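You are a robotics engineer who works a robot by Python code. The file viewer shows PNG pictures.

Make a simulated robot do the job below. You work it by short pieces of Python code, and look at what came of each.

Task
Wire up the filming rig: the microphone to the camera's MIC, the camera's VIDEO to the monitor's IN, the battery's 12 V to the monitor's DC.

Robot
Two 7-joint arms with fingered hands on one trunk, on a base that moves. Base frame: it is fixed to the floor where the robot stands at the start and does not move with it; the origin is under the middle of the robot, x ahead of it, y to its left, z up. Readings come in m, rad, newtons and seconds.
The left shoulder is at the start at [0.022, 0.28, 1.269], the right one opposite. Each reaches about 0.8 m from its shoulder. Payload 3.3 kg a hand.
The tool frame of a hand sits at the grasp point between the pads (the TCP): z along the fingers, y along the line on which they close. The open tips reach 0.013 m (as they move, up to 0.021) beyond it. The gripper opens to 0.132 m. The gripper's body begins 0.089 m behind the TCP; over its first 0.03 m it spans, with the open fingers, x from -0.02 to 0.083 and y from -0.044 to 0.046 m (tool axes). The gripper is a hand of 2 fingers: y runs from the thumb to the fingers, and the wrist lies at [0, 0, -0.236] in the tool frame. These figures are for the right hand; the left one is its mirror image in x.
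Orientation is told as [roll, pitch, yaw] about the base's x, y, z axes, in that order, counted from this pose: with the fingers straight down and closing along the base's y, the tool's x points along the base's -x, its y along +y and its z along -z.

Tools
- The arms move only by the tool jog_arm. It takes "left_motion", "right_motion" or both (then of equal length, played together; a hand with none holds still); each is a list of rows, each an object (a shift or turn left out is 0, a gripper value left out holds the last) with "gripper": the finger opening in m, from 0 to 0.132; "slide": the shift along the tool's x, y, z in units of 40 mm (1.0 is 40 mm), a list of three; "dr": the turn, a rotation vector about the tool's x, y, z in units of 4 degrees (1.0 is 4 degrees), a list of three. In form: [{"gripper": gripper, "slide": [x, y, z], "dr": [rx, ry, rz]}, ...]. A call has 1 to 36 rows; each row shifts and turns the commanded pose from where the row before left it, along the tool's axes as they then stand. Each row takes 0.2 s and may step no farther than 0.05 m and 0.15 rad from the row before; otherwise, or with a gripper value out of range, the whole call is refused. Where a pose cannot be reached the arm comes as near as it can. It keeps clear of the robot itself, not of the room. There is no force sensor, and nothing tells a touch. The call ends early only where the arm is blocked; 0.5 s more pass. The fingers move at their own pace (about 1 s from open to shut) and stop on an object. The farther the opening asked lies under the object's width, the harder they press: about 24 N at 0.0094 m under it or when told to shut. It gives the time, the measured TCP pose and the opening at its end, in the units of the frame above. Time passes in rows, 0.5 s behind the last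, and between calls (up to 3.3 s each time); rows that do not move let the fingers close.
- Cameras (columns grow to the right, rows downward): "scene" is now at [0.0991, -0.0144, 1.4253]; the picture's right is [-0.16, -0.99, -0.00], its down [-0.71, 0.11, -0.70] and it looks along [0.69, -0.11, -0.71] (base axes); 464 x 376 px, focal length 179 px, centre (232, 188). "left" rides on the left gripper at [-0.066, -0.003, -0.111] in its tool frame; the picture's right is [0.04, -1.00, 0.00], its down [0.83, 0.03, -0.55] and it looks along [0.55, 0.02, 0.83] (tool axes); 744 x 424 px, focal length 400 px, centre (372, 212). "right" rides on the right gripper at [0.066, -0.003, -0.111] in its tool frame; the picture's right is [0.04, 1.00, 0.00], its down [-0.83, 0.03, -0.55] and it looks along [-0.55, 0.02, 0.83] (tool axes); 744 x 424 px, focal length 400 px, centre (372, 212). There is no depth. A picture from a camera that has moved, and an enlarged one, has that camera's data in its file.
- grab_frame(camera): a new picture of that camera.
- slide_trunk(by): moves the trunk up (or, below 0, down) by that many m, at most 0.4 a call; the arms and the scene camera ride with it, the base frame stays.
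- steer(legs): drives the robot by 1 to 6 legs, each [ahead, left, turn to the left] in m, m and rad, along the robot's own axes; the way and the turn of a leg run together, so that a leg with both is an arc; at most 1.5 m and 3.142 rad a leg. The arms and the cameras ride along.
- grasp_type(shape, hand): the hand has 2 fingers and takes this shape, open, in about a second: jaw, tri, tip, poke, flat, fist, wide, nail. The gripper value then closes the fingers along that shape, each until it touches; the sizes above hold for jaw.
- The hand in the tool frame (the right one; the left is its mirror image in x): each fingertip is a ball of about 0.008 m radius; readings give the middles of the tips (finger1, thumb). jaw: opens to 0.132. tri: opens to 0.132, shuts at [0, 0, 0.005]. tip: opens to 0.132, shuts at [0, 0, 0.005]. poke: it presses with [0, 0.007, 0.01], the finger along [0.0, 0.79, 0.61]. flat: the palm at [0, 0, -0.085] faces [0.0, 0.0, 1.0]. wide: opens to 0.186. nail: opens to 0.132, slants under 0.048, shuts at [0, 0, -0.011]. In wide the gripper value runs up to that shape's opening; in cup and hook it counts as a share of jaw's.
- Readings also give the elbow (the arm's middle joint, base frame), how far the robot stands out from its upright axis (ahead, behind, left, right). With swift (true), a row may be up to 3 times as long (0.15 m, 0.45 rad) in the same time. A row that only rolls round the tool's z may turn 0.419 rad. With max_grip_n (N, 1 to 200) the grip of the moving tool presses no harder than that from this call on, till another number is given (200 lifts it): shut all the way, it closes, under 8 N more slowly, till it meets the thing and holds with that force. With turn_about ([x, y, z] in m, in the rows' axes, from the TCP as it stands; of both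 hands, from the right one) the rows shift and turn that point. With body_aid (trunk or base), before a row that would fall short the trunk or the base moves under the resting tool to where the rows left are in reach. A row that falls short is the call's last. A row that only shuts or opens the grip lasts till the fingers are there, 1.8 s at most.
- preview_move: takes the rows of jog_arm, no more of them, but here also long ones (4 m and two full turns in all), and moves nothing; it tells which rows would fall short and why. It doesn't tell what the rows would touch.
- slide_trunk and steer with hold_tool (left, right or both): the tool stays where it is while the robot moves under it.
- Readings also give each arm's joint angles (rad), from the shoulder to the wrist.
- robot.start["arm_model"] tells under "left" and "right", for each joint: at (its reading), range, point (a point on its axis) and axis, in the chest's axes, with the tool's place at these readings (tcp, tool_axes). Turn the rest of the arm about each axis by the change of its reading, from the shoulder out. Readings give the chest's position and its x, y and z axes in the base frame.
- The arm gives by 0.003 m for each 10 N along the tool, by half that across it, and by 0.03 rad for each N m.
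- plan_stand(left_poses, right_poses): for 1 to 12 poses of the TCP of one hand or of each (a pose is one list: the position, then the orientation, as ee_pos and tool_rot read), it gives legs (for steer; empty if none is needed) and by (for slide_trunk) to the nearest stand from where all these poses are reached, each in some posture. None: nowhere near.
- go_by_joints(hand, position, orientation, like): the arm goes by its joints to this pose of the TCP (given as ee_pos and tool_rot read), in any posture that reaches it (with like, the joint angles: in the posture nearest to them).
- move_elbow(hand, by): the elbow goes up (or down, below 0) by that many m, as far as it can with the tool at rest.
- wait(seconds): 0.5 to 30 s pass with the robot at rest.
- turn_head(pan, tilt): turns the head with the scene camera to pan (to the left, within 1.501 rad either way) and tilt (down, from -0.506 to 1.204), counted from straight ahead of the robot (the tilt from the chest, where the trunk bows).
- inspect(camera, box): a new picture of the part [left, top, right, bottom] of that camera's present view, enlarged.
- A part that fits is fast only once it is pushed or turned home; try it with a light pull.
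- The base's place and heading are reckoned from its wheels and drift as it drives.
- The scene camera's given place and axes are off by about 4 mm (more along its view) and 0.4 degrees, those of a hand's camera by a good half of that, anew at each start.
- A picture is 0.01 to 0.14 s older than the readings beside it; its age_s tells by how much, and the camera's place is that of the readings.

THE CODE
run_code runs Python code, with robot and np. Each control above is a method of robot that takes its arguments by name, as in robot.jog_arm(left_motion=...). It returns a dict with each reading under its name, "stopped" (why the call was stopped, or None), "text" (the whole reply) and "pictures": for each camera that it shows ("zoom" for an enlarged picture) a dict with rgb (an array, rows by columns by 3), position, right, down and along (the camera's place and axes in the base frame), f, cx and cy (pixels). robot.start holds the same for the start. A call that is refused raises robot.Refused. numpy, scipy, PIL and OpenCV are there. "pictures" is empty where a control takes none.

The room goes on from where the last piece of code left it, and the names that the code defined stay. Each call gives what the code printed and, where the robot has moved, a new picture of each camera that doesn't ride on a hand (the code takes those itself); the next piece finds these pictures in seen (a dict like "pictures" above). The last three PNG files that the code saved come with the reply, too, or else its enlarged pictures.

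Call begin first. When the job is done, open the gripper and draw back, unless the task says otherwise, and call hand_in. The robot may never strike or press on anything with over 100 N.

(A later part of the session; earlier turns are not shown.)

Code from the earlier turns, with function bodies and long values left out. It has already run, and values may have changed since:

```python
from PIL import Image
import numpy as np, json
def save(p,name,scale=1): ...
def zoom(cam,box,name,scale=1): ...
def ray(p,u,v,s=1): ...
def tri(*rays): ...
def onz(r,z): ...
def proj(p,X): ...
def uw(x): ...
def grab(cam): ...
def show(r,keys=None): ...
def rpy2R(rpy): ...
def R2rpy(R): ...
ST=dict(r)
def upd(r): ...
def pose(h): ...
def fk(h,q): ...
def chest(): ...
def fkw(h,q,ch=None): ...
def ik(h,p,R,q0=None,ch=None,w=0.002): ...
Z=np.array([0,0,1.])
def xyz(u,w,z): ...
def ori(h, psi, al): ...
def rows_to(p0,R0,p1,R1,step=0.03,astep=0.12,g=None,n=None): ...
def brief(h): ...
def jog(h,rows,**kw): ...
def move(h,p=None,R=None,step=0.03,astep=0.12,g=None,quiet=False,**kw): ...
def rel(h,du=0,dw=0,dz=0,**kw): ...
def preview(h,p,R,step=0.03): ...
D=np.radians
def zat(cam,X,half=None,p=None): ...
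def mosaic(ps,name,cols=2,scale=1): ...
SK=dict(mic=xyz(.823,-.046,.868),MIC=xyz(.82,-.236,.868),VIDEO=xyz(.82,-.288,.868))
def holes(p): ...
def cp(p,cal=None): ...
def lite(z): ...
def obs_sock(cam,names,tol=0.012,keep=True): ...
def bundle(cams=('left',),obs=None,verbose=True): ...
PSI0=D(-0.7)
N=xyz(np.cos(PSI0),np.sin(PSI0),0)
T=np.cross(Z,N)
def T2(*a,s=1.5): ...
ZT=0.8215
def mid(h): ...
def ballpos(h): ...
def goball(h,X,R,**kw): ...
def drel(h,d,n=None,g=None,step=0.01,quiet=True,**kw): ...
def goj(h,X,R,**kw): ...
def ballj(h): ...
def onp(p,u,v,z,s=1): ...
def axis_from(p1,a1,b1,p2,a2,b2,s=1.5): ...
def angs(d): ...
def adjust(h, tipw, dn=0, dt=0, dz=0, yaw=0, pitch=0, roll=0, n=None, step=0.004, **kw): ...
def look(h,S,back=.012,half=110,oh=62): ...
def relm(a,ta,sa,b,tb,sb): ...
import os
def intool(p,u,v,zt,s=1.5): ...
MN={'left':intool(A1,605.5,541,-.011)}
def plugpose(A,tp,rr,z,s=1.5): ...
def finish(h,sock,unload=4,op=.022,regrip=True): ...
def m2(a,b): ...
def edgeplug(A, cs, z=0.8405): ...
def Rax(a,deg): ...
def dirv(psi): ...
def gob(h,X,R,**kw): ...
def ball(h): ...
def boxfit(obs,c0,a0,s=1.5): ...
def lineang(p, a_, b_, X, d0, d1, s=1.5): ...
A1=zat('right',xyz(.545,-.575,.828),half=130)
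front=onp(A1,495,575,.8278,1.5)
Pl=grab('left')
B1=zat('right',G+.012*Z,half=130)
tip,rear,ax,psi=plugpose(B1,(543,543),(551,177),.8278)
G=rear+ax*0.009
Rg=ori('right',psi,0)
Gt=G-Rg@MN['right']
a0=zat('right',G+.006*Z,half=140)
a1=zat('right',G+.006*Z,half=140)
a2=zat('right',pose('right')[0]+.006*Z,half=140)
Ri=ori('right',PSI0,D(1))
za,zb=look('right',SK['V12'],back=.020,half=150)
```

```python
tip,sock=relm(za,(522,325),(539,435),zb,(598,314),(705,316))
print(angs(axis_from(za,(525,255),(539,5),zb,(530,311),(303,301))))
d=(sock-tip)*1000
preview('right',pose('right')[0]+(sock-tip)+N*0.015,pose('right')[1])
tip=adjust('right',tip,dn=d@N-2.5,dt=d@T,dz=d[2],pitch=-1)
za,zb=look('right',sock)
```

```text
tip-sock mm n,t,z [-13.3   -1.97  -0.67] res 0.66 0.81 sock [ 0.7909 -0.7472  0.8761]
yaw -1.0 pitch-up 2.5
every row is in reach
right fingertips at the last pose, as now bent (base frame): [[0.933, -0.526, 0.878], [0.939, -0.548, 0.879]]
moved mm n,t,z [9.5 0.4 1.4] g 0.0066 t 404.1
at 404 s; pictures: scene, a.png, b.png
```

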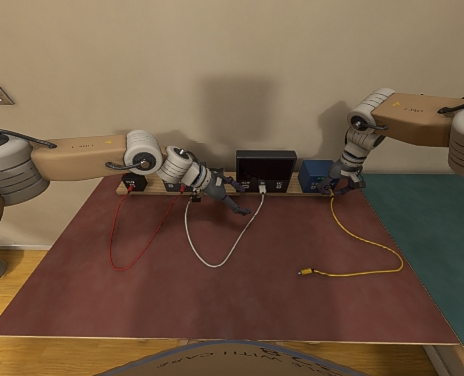

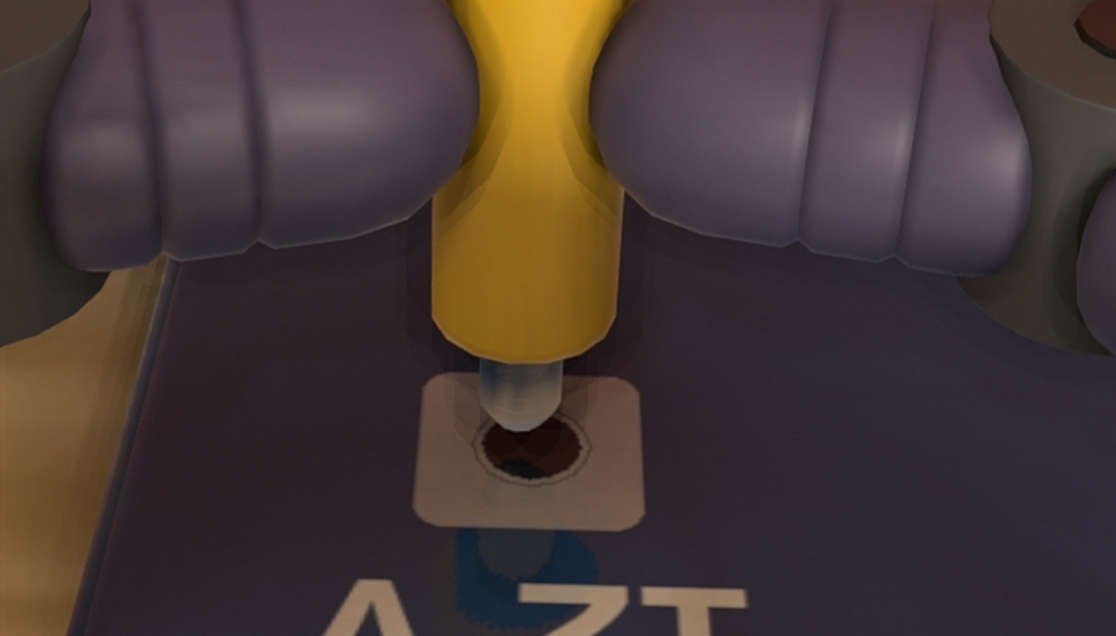

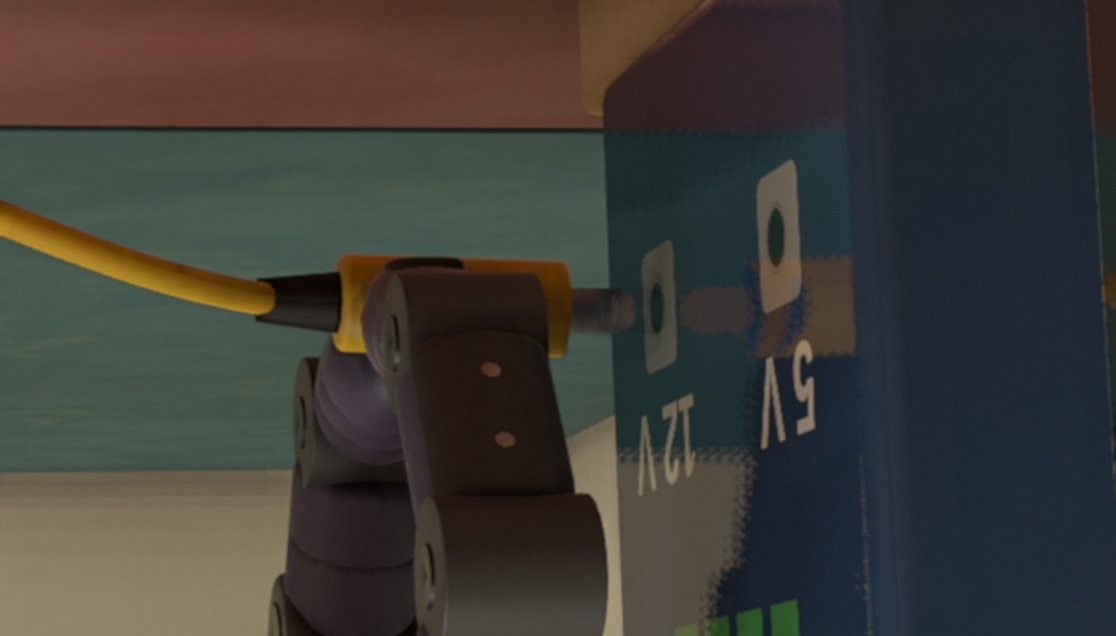

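```python
tip,sock=relm(za,(520,415),(531,447),zb,(635,311),(657,307))
d=(sock-tip)*1000
tip=adjust('right',tip,dn=d@N-1,dt=d@T,dz=d[2])
tip=adjust('right',tip,dn=4.5,step=.0015)
za,zb=look('right',sock)
```

```text
tip-sock mm n,t,z [-2.76 -0.8   0.23] res 0.5 0.29 sock [ 0.7914 -0.7472  0.8765]
moved mm n,t,z [4.6 1.8 0.6] g 0.0066 t 404.8
moved mm n,t,z [ 3.7  0.4 -2.1] g 0.0065 t 405.9
at 406 s; pictures: scene, a.png, b.png
```

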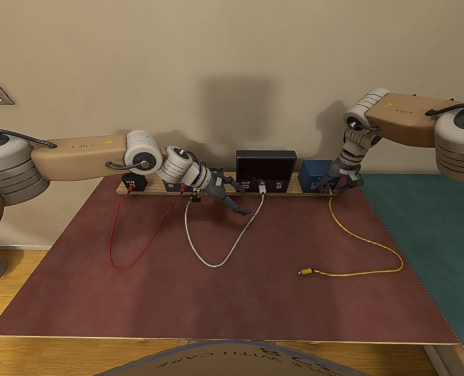

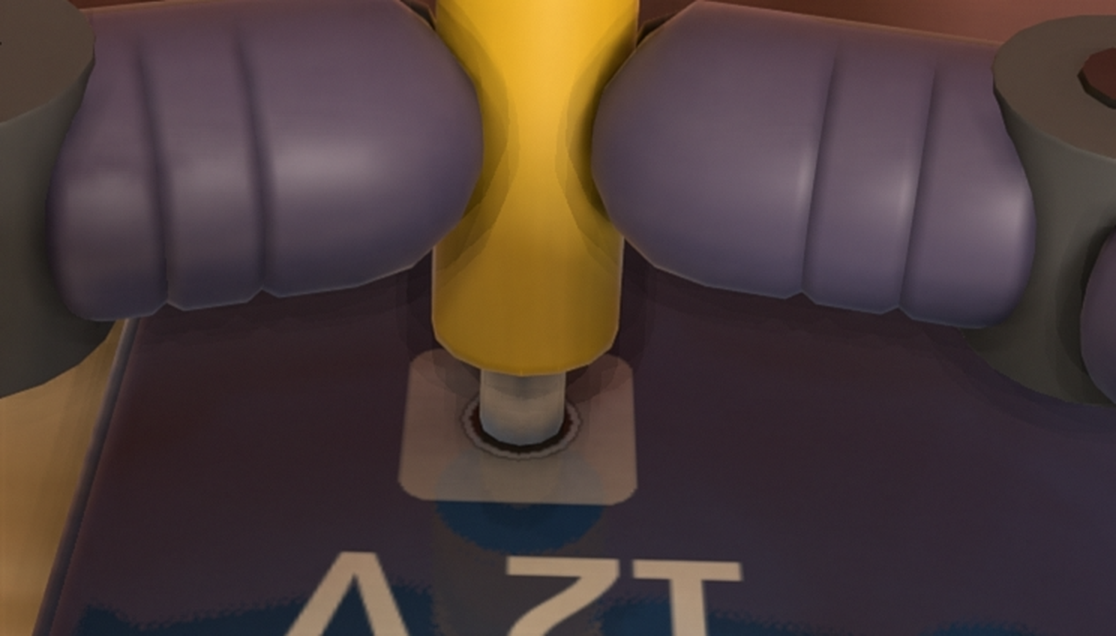

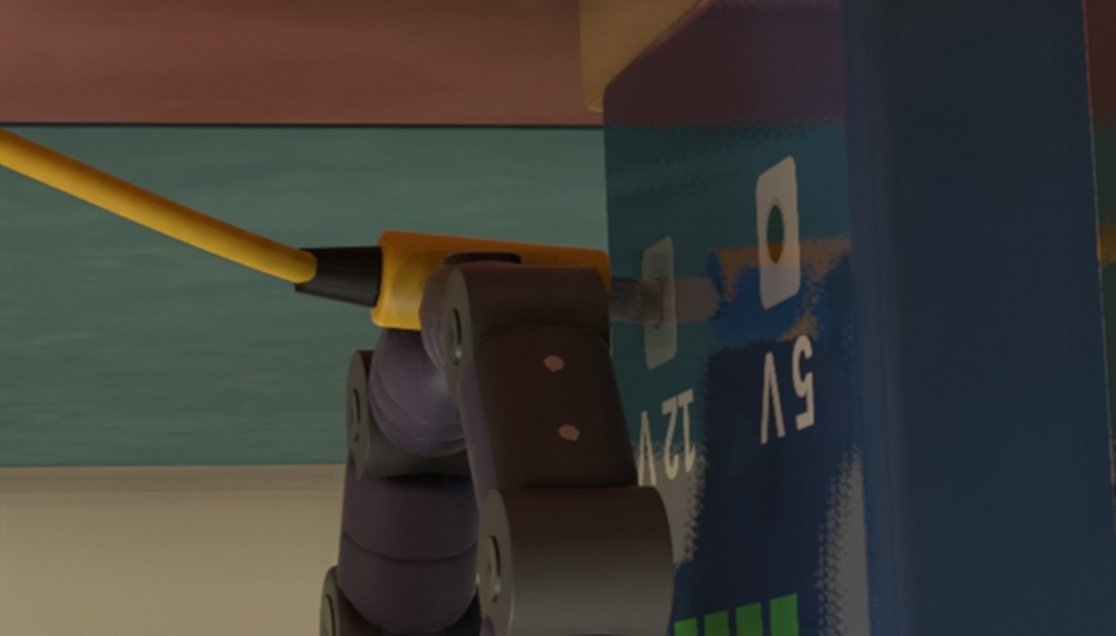

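```python
tip=adjust('right',tip,dz=2.0,step=.0015)
za,zb=look('right',sock)
```

```text
moved mm n,t,z [ 0.2 -0.7  2.9] g 0.0051 t 406.7
at 407 s; pictures: scene, a.png, b.png
```

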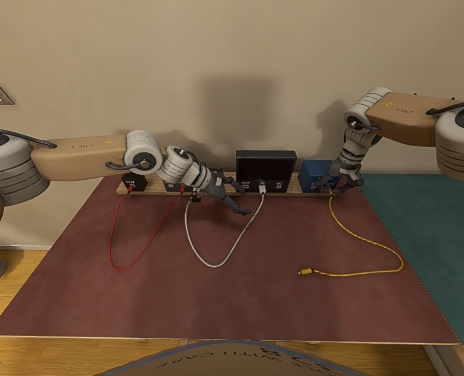

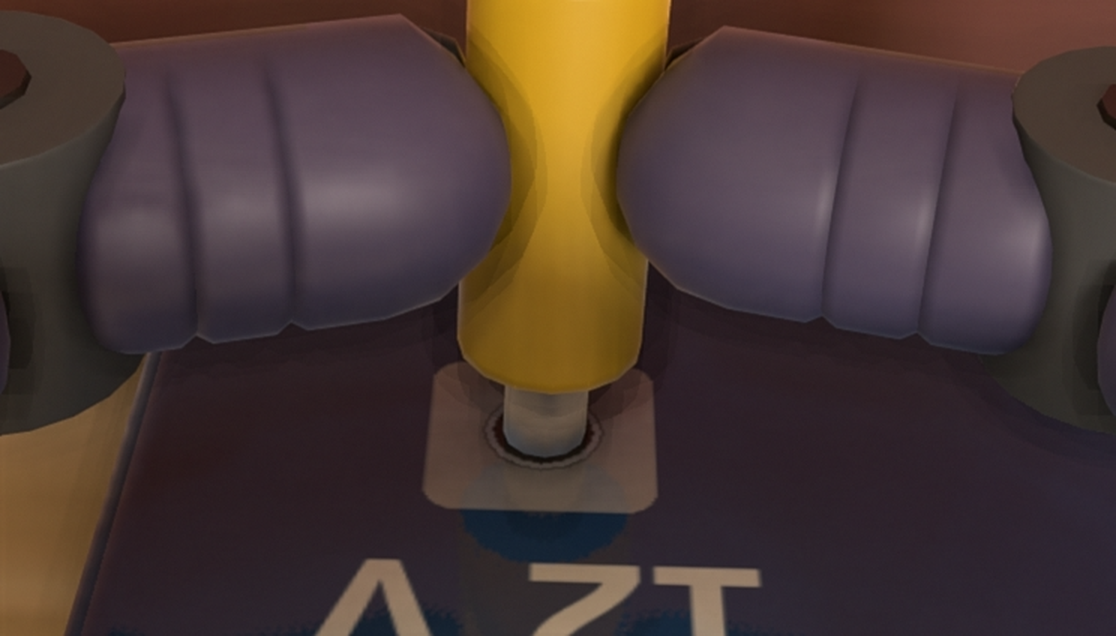

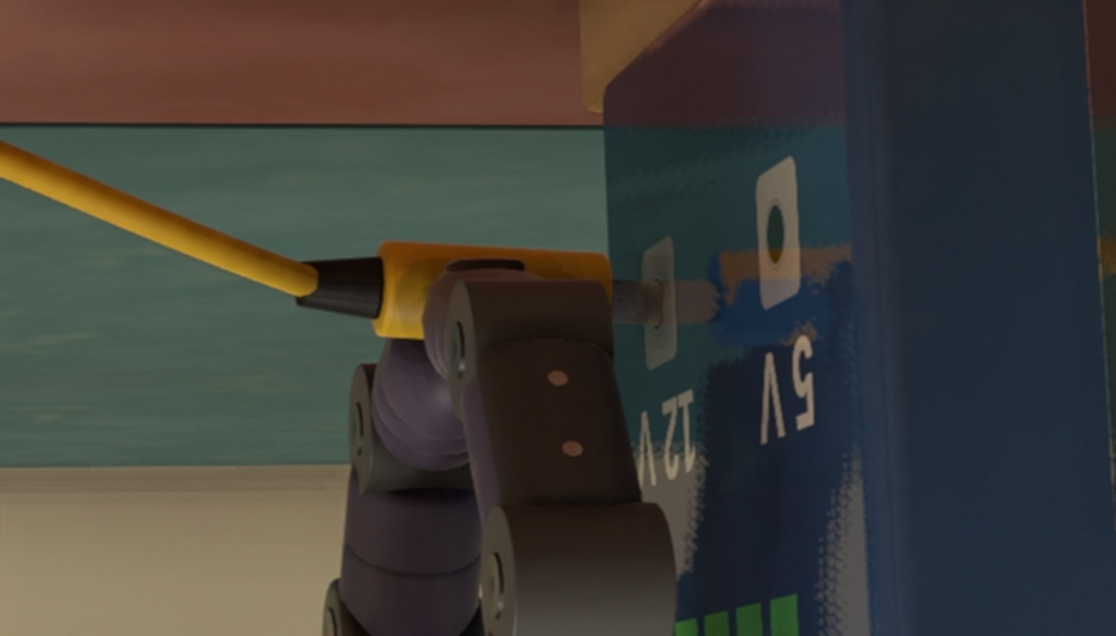

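```python
jog('right',[{'gripper':0.0}],max_grip_n=18); print(ST['right_gripper_width'])
tip=adjust('right',tip,dn=7,dz=.8,step=.002)
za,zb=look('right',sock)
```

```text
0.0044
moved mm n,t,z [4.  0.7 0.4] g 0.0041 t 408.5
at 409 s; pictures: scene, a.png, b.png
```

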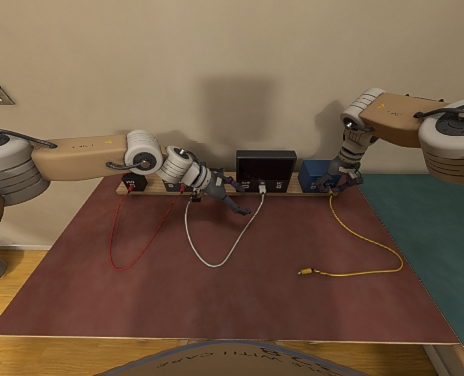

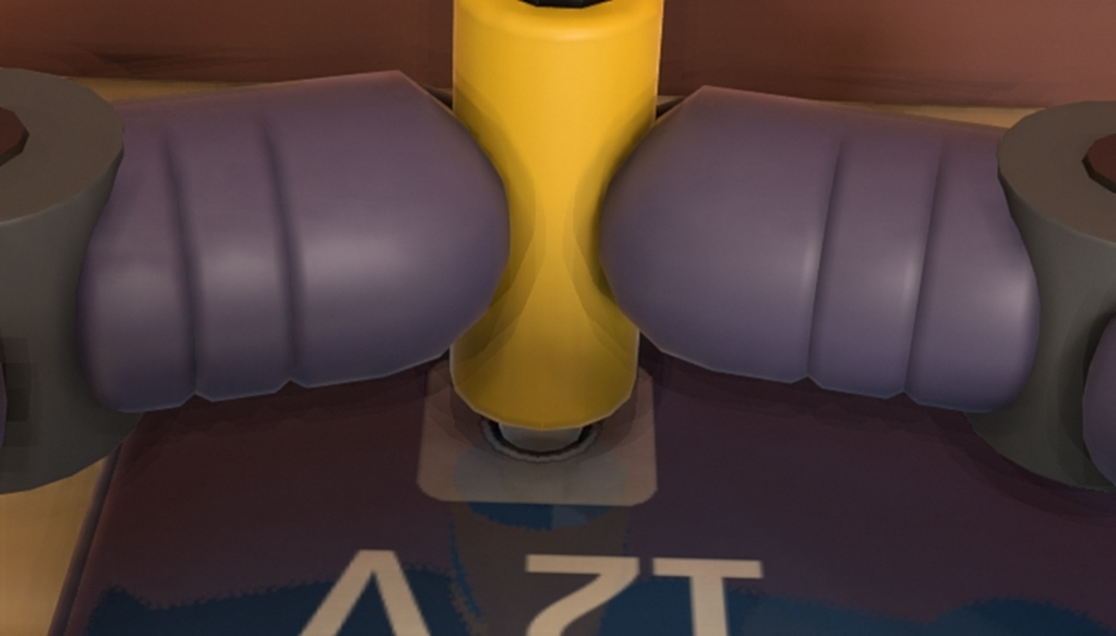

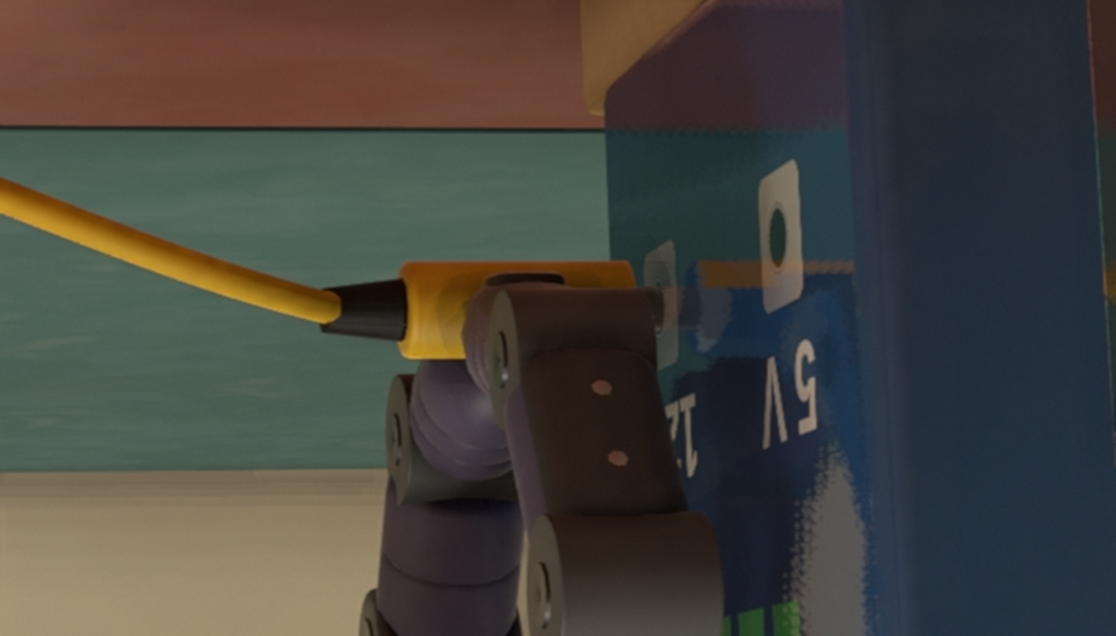

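```python
jog('right',[{'gripper':0.0}],max_grip_n=23); print(ST['right_gripper_width'])
tip=adjust('right',tip,dn=5.5,dz=-.2,step=.002)
za,zb=look('right',sock); brief('right')
```

```text
0.003
moved mm n,t,z [ 5.6 -1.  -0.4] g 0.002 t 410.4
right uwz [ 0.7767 -0.7458  0.8706] rpy [ 0.1  0.2 -0.8] g 0.002 q [1.702, 0.197, -2.426, 0.543, -1.159, 0.756, 0.483] t 410.4 stopped None
at 410 s; pictures: scene, a.png, b.png
```

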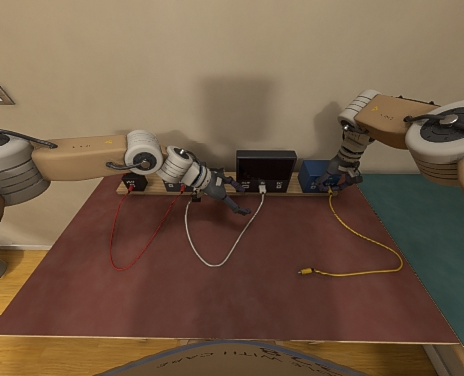

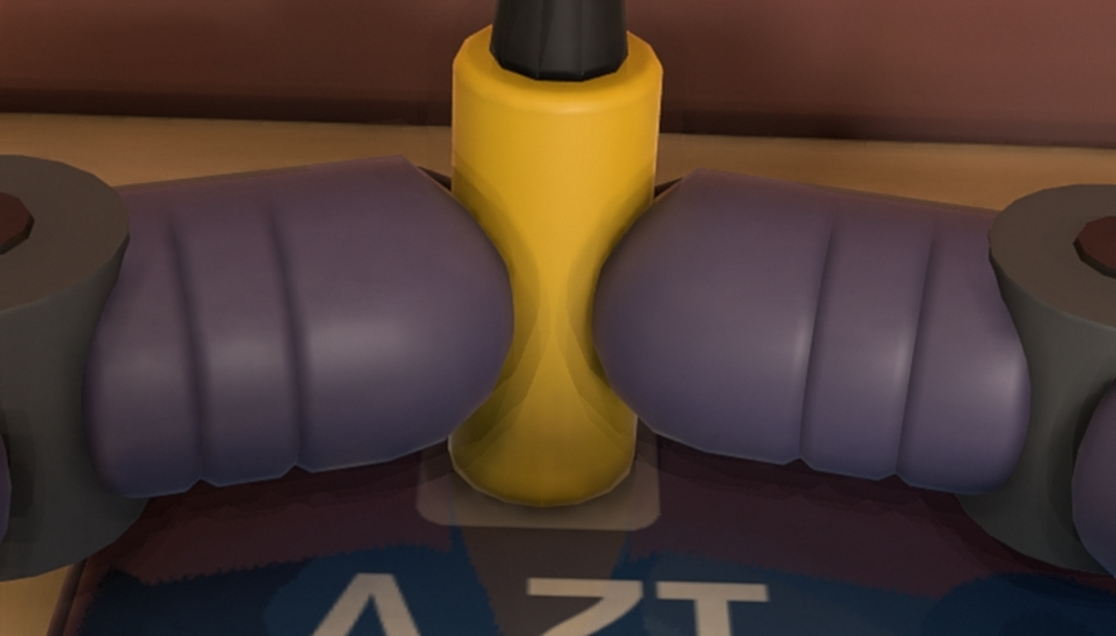

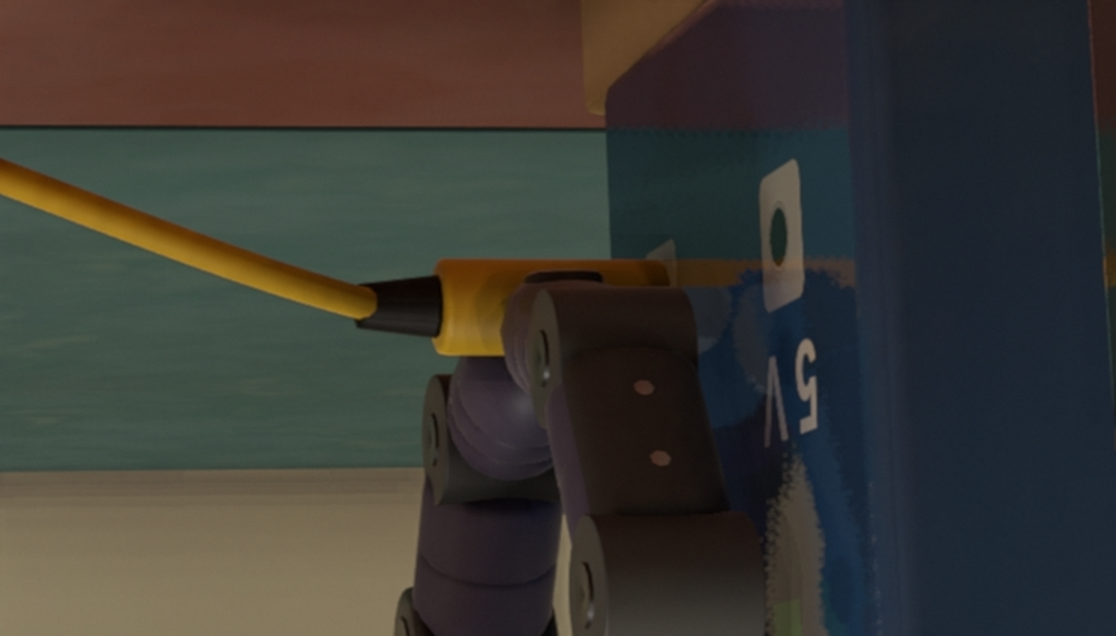

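```python
finish('right',sock,unload=4,op=.022)
```

```text
moved mm n,t,z [ 0.5 -0.  -0.1] g 0.0021 t 411.0
moved mm n,t,z [-0.1  0.   0.2] g 0.002 t 411.8
moved mm n,t,z [-3.8 -0.4 -0.5] g 0.0062 t 415.3
moved mm n,t,z [-15.3   0.3  32.4] g 0.021 t 418.2
at 418 s; pictures: scene, a.png
```

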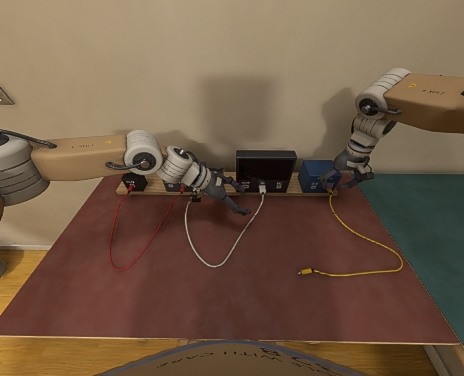

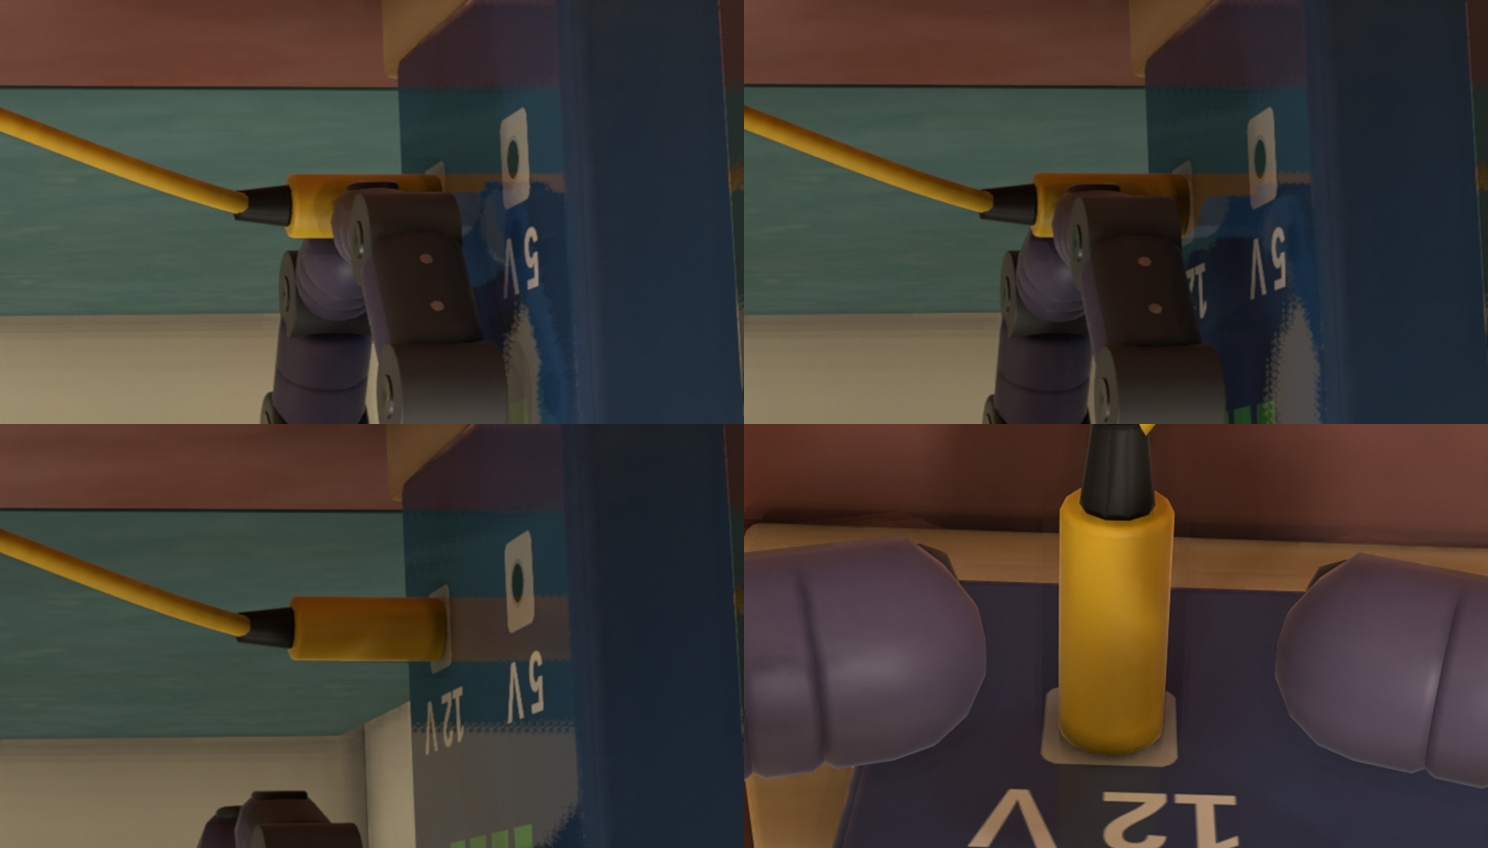

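```python
p,R=pose('right'); B=zat('left',p+.09*Z,half=220); save(B,'a.png',1.5)
from PIL import ImageDraw
im=Image.open('a.png'); dr=ImageDraw.Draw(im)
for zt in (0,-.05,-.09,-.11,-.13,-.15):
    for xt in (0,-.02,-.03,-.04):
        c=(proj(cp(B),p+R@np.array([xt,0,zt]))+.5)*1.5; dr.ellipse([c[0]-2,c[1]-2,c[0]+2,c[1]+2],fill=(255,0,0))
im.save('a.png')
```

```text
at 418 s; pictures: a.png
```

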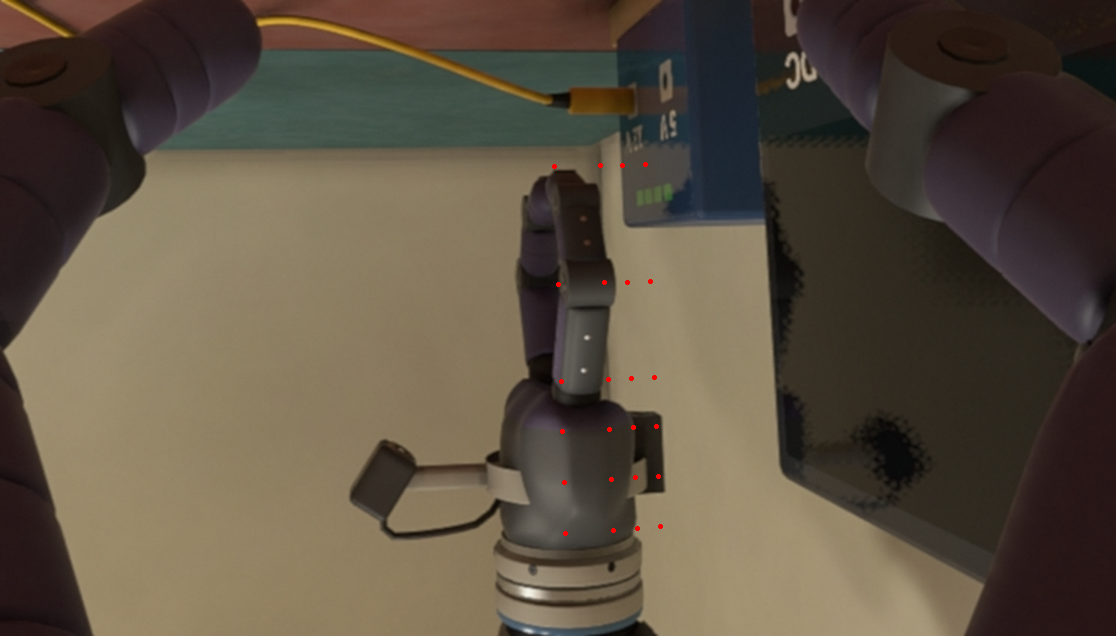

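```python
move('left',xyz(.695,-.35,.915),ori('left',D(-78),D(45)))
move('right',xyz(.66,-.70,.94),ori('right',D(30),D(5)))
move('right',xyz(.52,-.625,.875),ori('right',D(100),D(10)))
A1=zat('right',xyz(.518,-.605,.828),half=130); save(A1,'a.png',1.5)
```

```text
left uwz [ 0.6928 -0.3493  0.9142] rpy [ -0.2  45.2 101.8] g 0.0692 q [1.576, 0.588, -1.787, 1.686, -0.578, 0.155, -0.23] t 420.4 stopped None
right uwz [ 0.6604 -0.6996  0.9411] rpy [ 0.1 -4.9 29.9] g 0.0209 q [2.065, 0.709, -2.063, 1.801, -1.239, 0.253, 0.55] t 422.7 stopped None
right uwz [ 0.519  -0.6251  0.8741] rpy [  0.  -10.   99.8] g 0.0209 q [1.925, 0.75, -2.094, 2.342, -1.023, 0.005, -0.215] t 425.4 stopped None
at 425 s; pictures: scene, a.png
```

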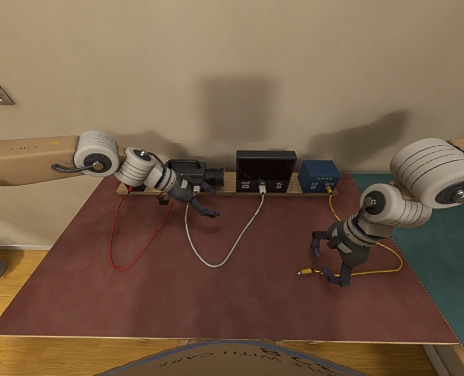

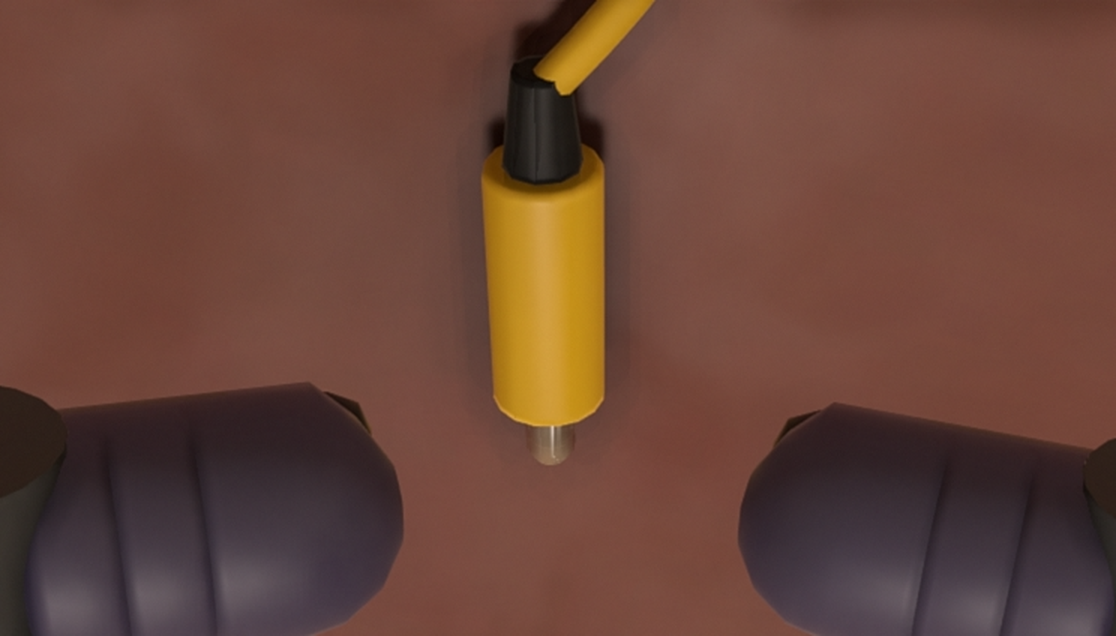

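```python
MN['right']=intool(A1,571,520,-.011); print(MN); MN['right'][2]=0
tip,rear,ax,psi=plugpose(A1,(551,454),(543,170),.8278)
G=rear+ax*0.010; G[2]=ZT; Rg=ori('right',psi,D(18)); Gt=G-Rg@MN['right']
jog('right',[{'gripper':0.025}])
move('right',Gt+0.025*Z,Rg); move('right',Gt+0.005*Z,Rg,step=.007)
drel('right',-0.003*Z); print(uw(pose('right')[0]))
drel('right',Z*(0.8195-pose('right')[0][2])); print(uw(pose('right')[0]))
a0=zat('right',G+.006*Z,half=140)
jog('right',[{'gripper':0.0}],max_grip_n=5); print(ST['right_gripper_width'])
a1=zat('right',G+.006*Z,half=140)
drel('right',0.016*Z,n=2); print(ST['right_gripper_width'],uw(pose('right')[0]))
a2=zat('right',pose('right')[0]+.006*Z,half=140)
mosaic([a0,a1,a2,zat('scene',pose('right')[0])],'a.png')
```

```text
{'left': array([ 0.0005, -0.0023,  0.    ]), 'right': array([ 0.0002,  0.0004, -0.011 ])}
tip [ 0.5131 -0.5845  0.8278] rear [ 0.5209 -0.6196  0.8278] L 0.035959814775824564 psi 102.45237701438154
right uwz [ 0.5203 -0.6097  0.846 ] rpy [ -0.3 -18.  102.8] g 0.0239 q [1.792, 0.831, -2.107, 2.248, -0.894, -0.007, -0.454] t 426.9 stopped None
right uwz [ 0.5192 -0.6113  0.8283] rpy [  0.1 -17.9 102.3] g 0.0239 q [1.733, 0.819, -2.121, 2.213, -0.867, -0.049, -0.485] t 428.0 stopped None
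[ 0.5193 -0.6104  0.8256]
[ 0.5203 -0.6097  0.8193]
0.0072
0.0068 [ 0.5193 -0.6096  0.8361]
at 431 s; pictures: scene, a.png
```

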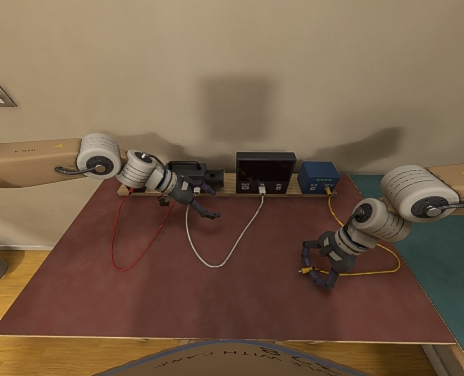

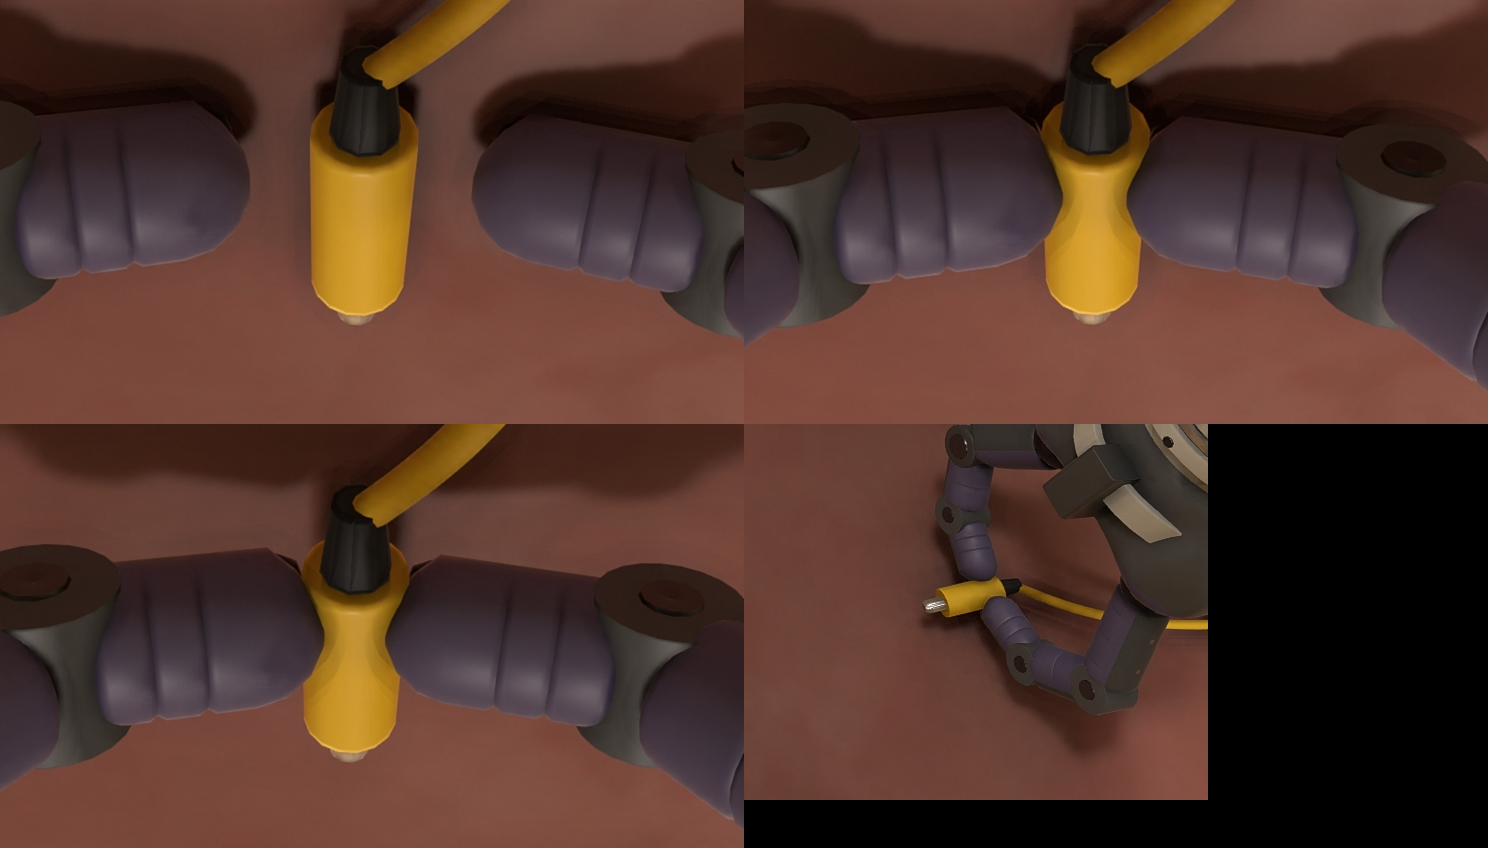

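```python
Ri=ori('right',PSI0,D(18))
move('right',xyz(.60,-.61,.86),ori('right',D(50),D(18)),step=.02,astep=.1)
move('right',xyz(.68,-.59,.872),ori('right',D(5),D(18)),step=.02,astep=.1)
move('right',SK['DC']-N*0.042-0.005*Z-Ri@MN['right'],Ri,step=.02,astep=.1)
za,zb=look('right',SK['DC'],back=.020,half=150); save(grab('left'),'c.png',1.3)
```

```text
right uwz [ 0.6001 -0.6103  0.8584] rpy [  0.1 -18.   50. ] g 0.0068 q [1.744, 0.778, -2.002, 2.178, -0.955, -0.244, 0.445] t 433.8 stopped None
right uwz [ 0.6796 -0.5915  0.871 ] rpy [ -0.2 -18.2   5.2] g 0.0068 q [1.735, 0.454, -1.911, 1.876, -1.19, -0.276, 1.314] t 435.9 stopped None
right uwz [ 0.7532 -0.5687  0.8706] rpy [ -0.2 -17.8  -0.5] g 0.0068 q [1.7, 0.267, -1.902, 1.412, -1.164, -0.145, 1.162] t 437.2 stopped None
at 437 s; pictures: scene, a.png, b.png, c.png
```

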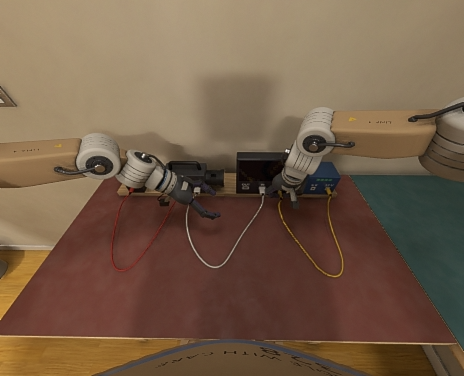

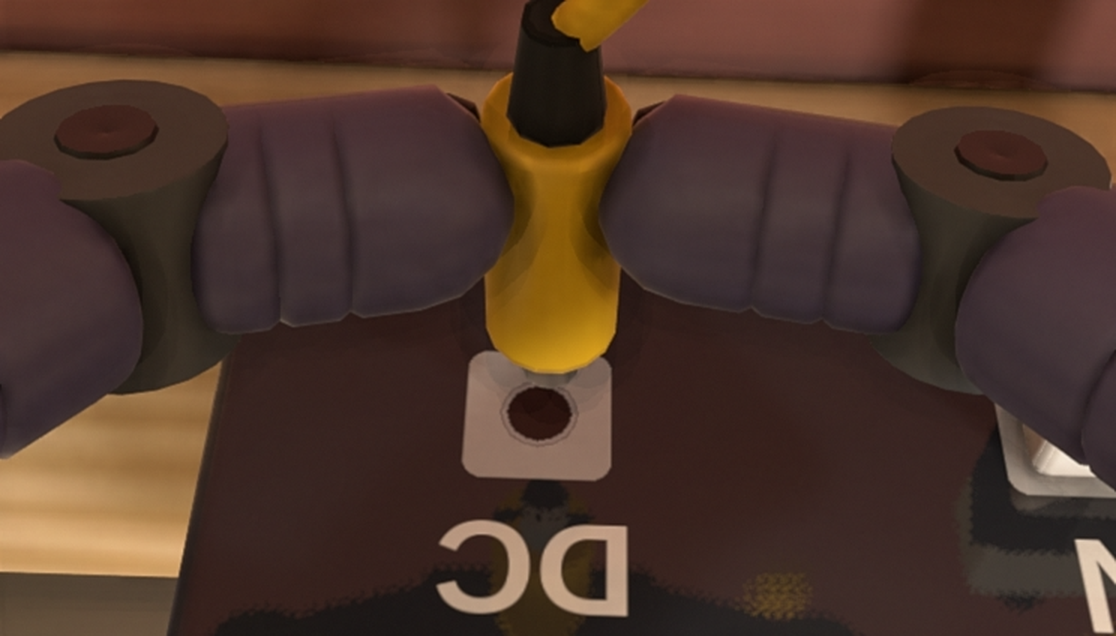

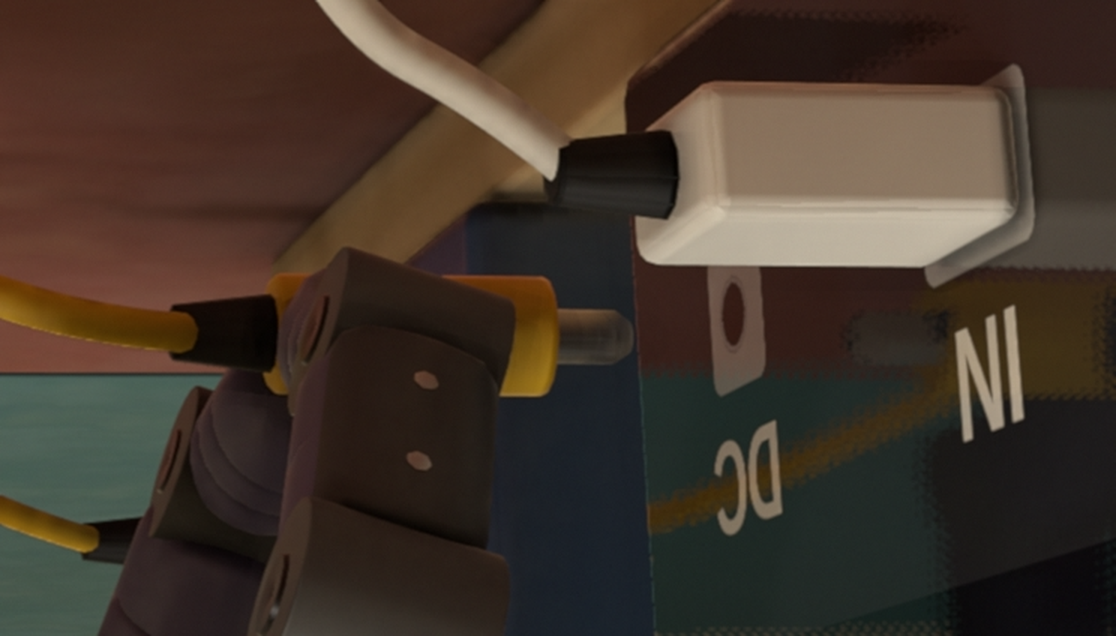

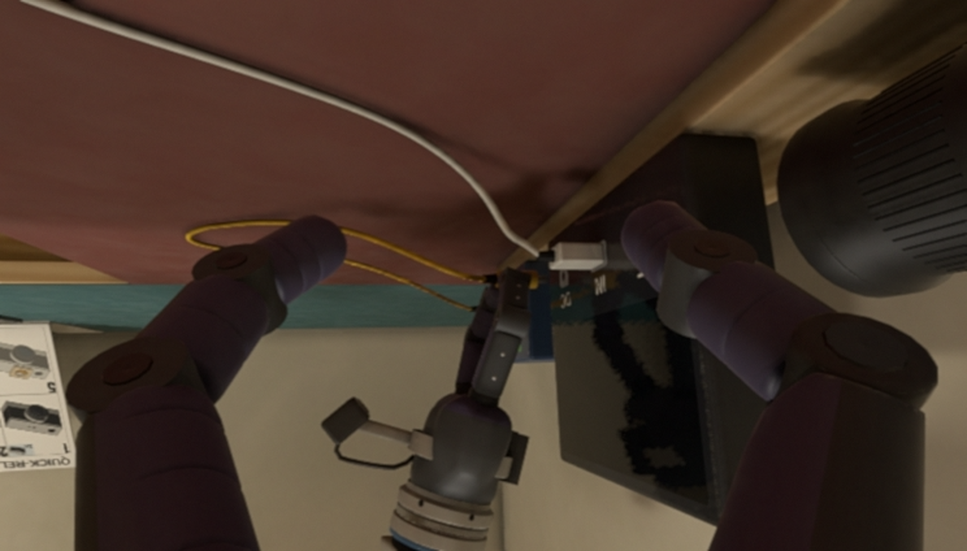

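```python
tip,sock=relm(za,(550,370),(539,413),zb,(632,337),(733,314))
print(angs(axis_from(za,(551,320),(558,125),zb,(555,336),(275,333))))
d=(sock-tip)*1000
tip=adjust('right',tip,dn=d@N-2.5,dt=d@T,dz=d[2])
za,zb=look('right',sock)
```

```text
tip-sock mm n,t,z [-11.37   0.94   2.34] res 0.46 0.18 sock [ 0.7927 -0.5708  0.8764]
yaw 0.2 pitch-up 0.6
moved mm n,t,z [ 9.9 -1.7 -1.4] g 0.0066 t 438.3
at 438 s; pictures: scene, a.png, b.png
```

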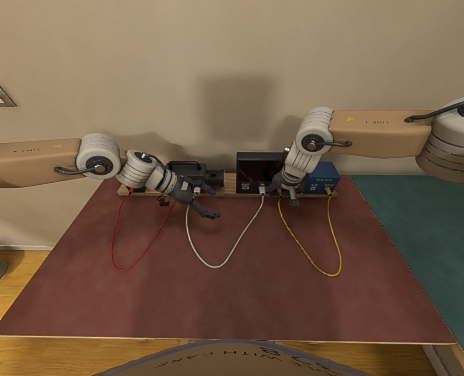

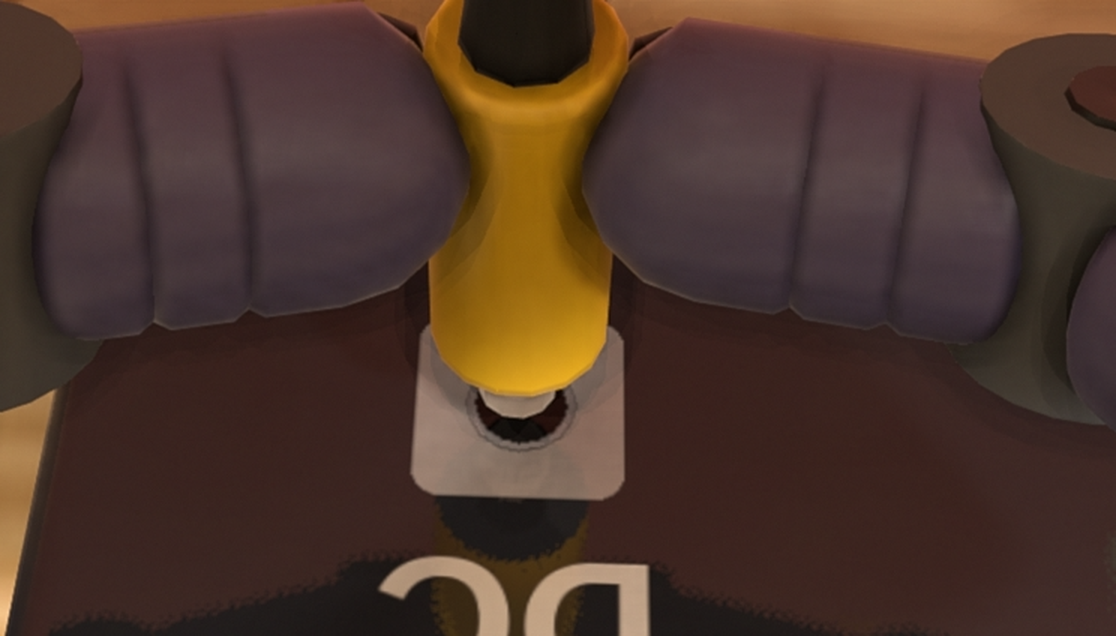

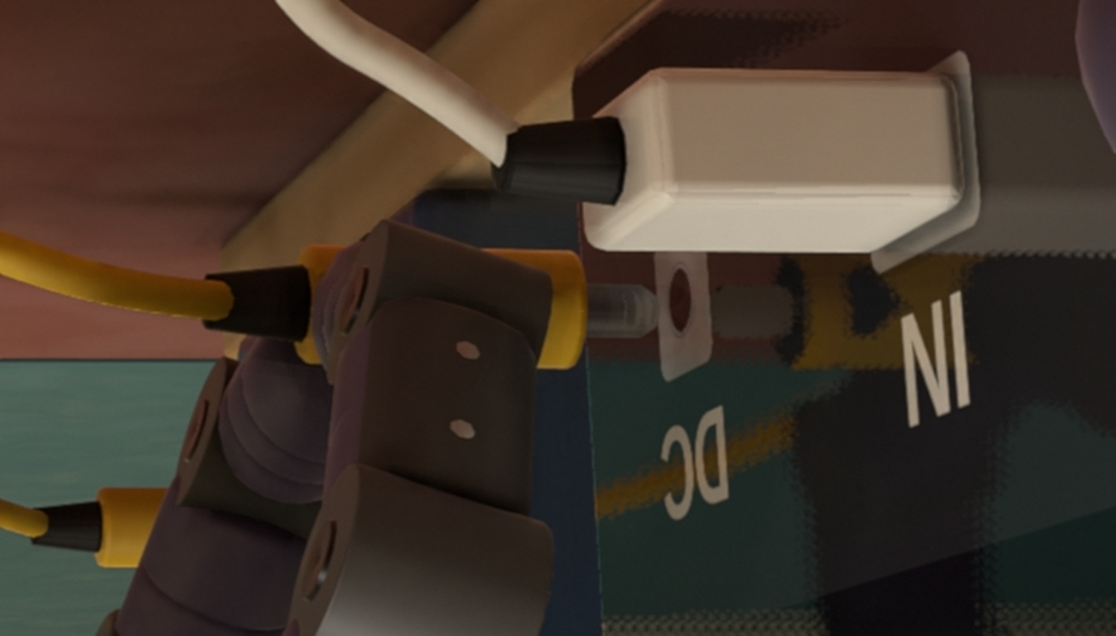

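```python
tip,sock=relm(za,(517,396),(520,407),zb,(658,312),(680,300))
d=(sock-tip)*1000
tip=adjust('right',tip,dn=d@N-1,dt=d@T,dz=d[2])
a0,b0=look('right',sock)
tip=adjust('right',tip,dn=3.2,step=.0015)
za,zb=look('right',sock)
mosaic([a0,b0,za,zb],'a.png'); os.remove('b.png')
```

```text
tip-sock mm n,t,z [-2.51 -0.25  0.98] res 0.92 0.65 sock [ 0.7933 -0.5715  0.8766]
moved mm n,t,z [ 0.9 -0.  -2.1] g 0.0066 t 438.8
moved mm n,t,z [3.  1.3 0.6] g 0.0066 t 439.6
at 440 s; pictures: scene, a.png
```

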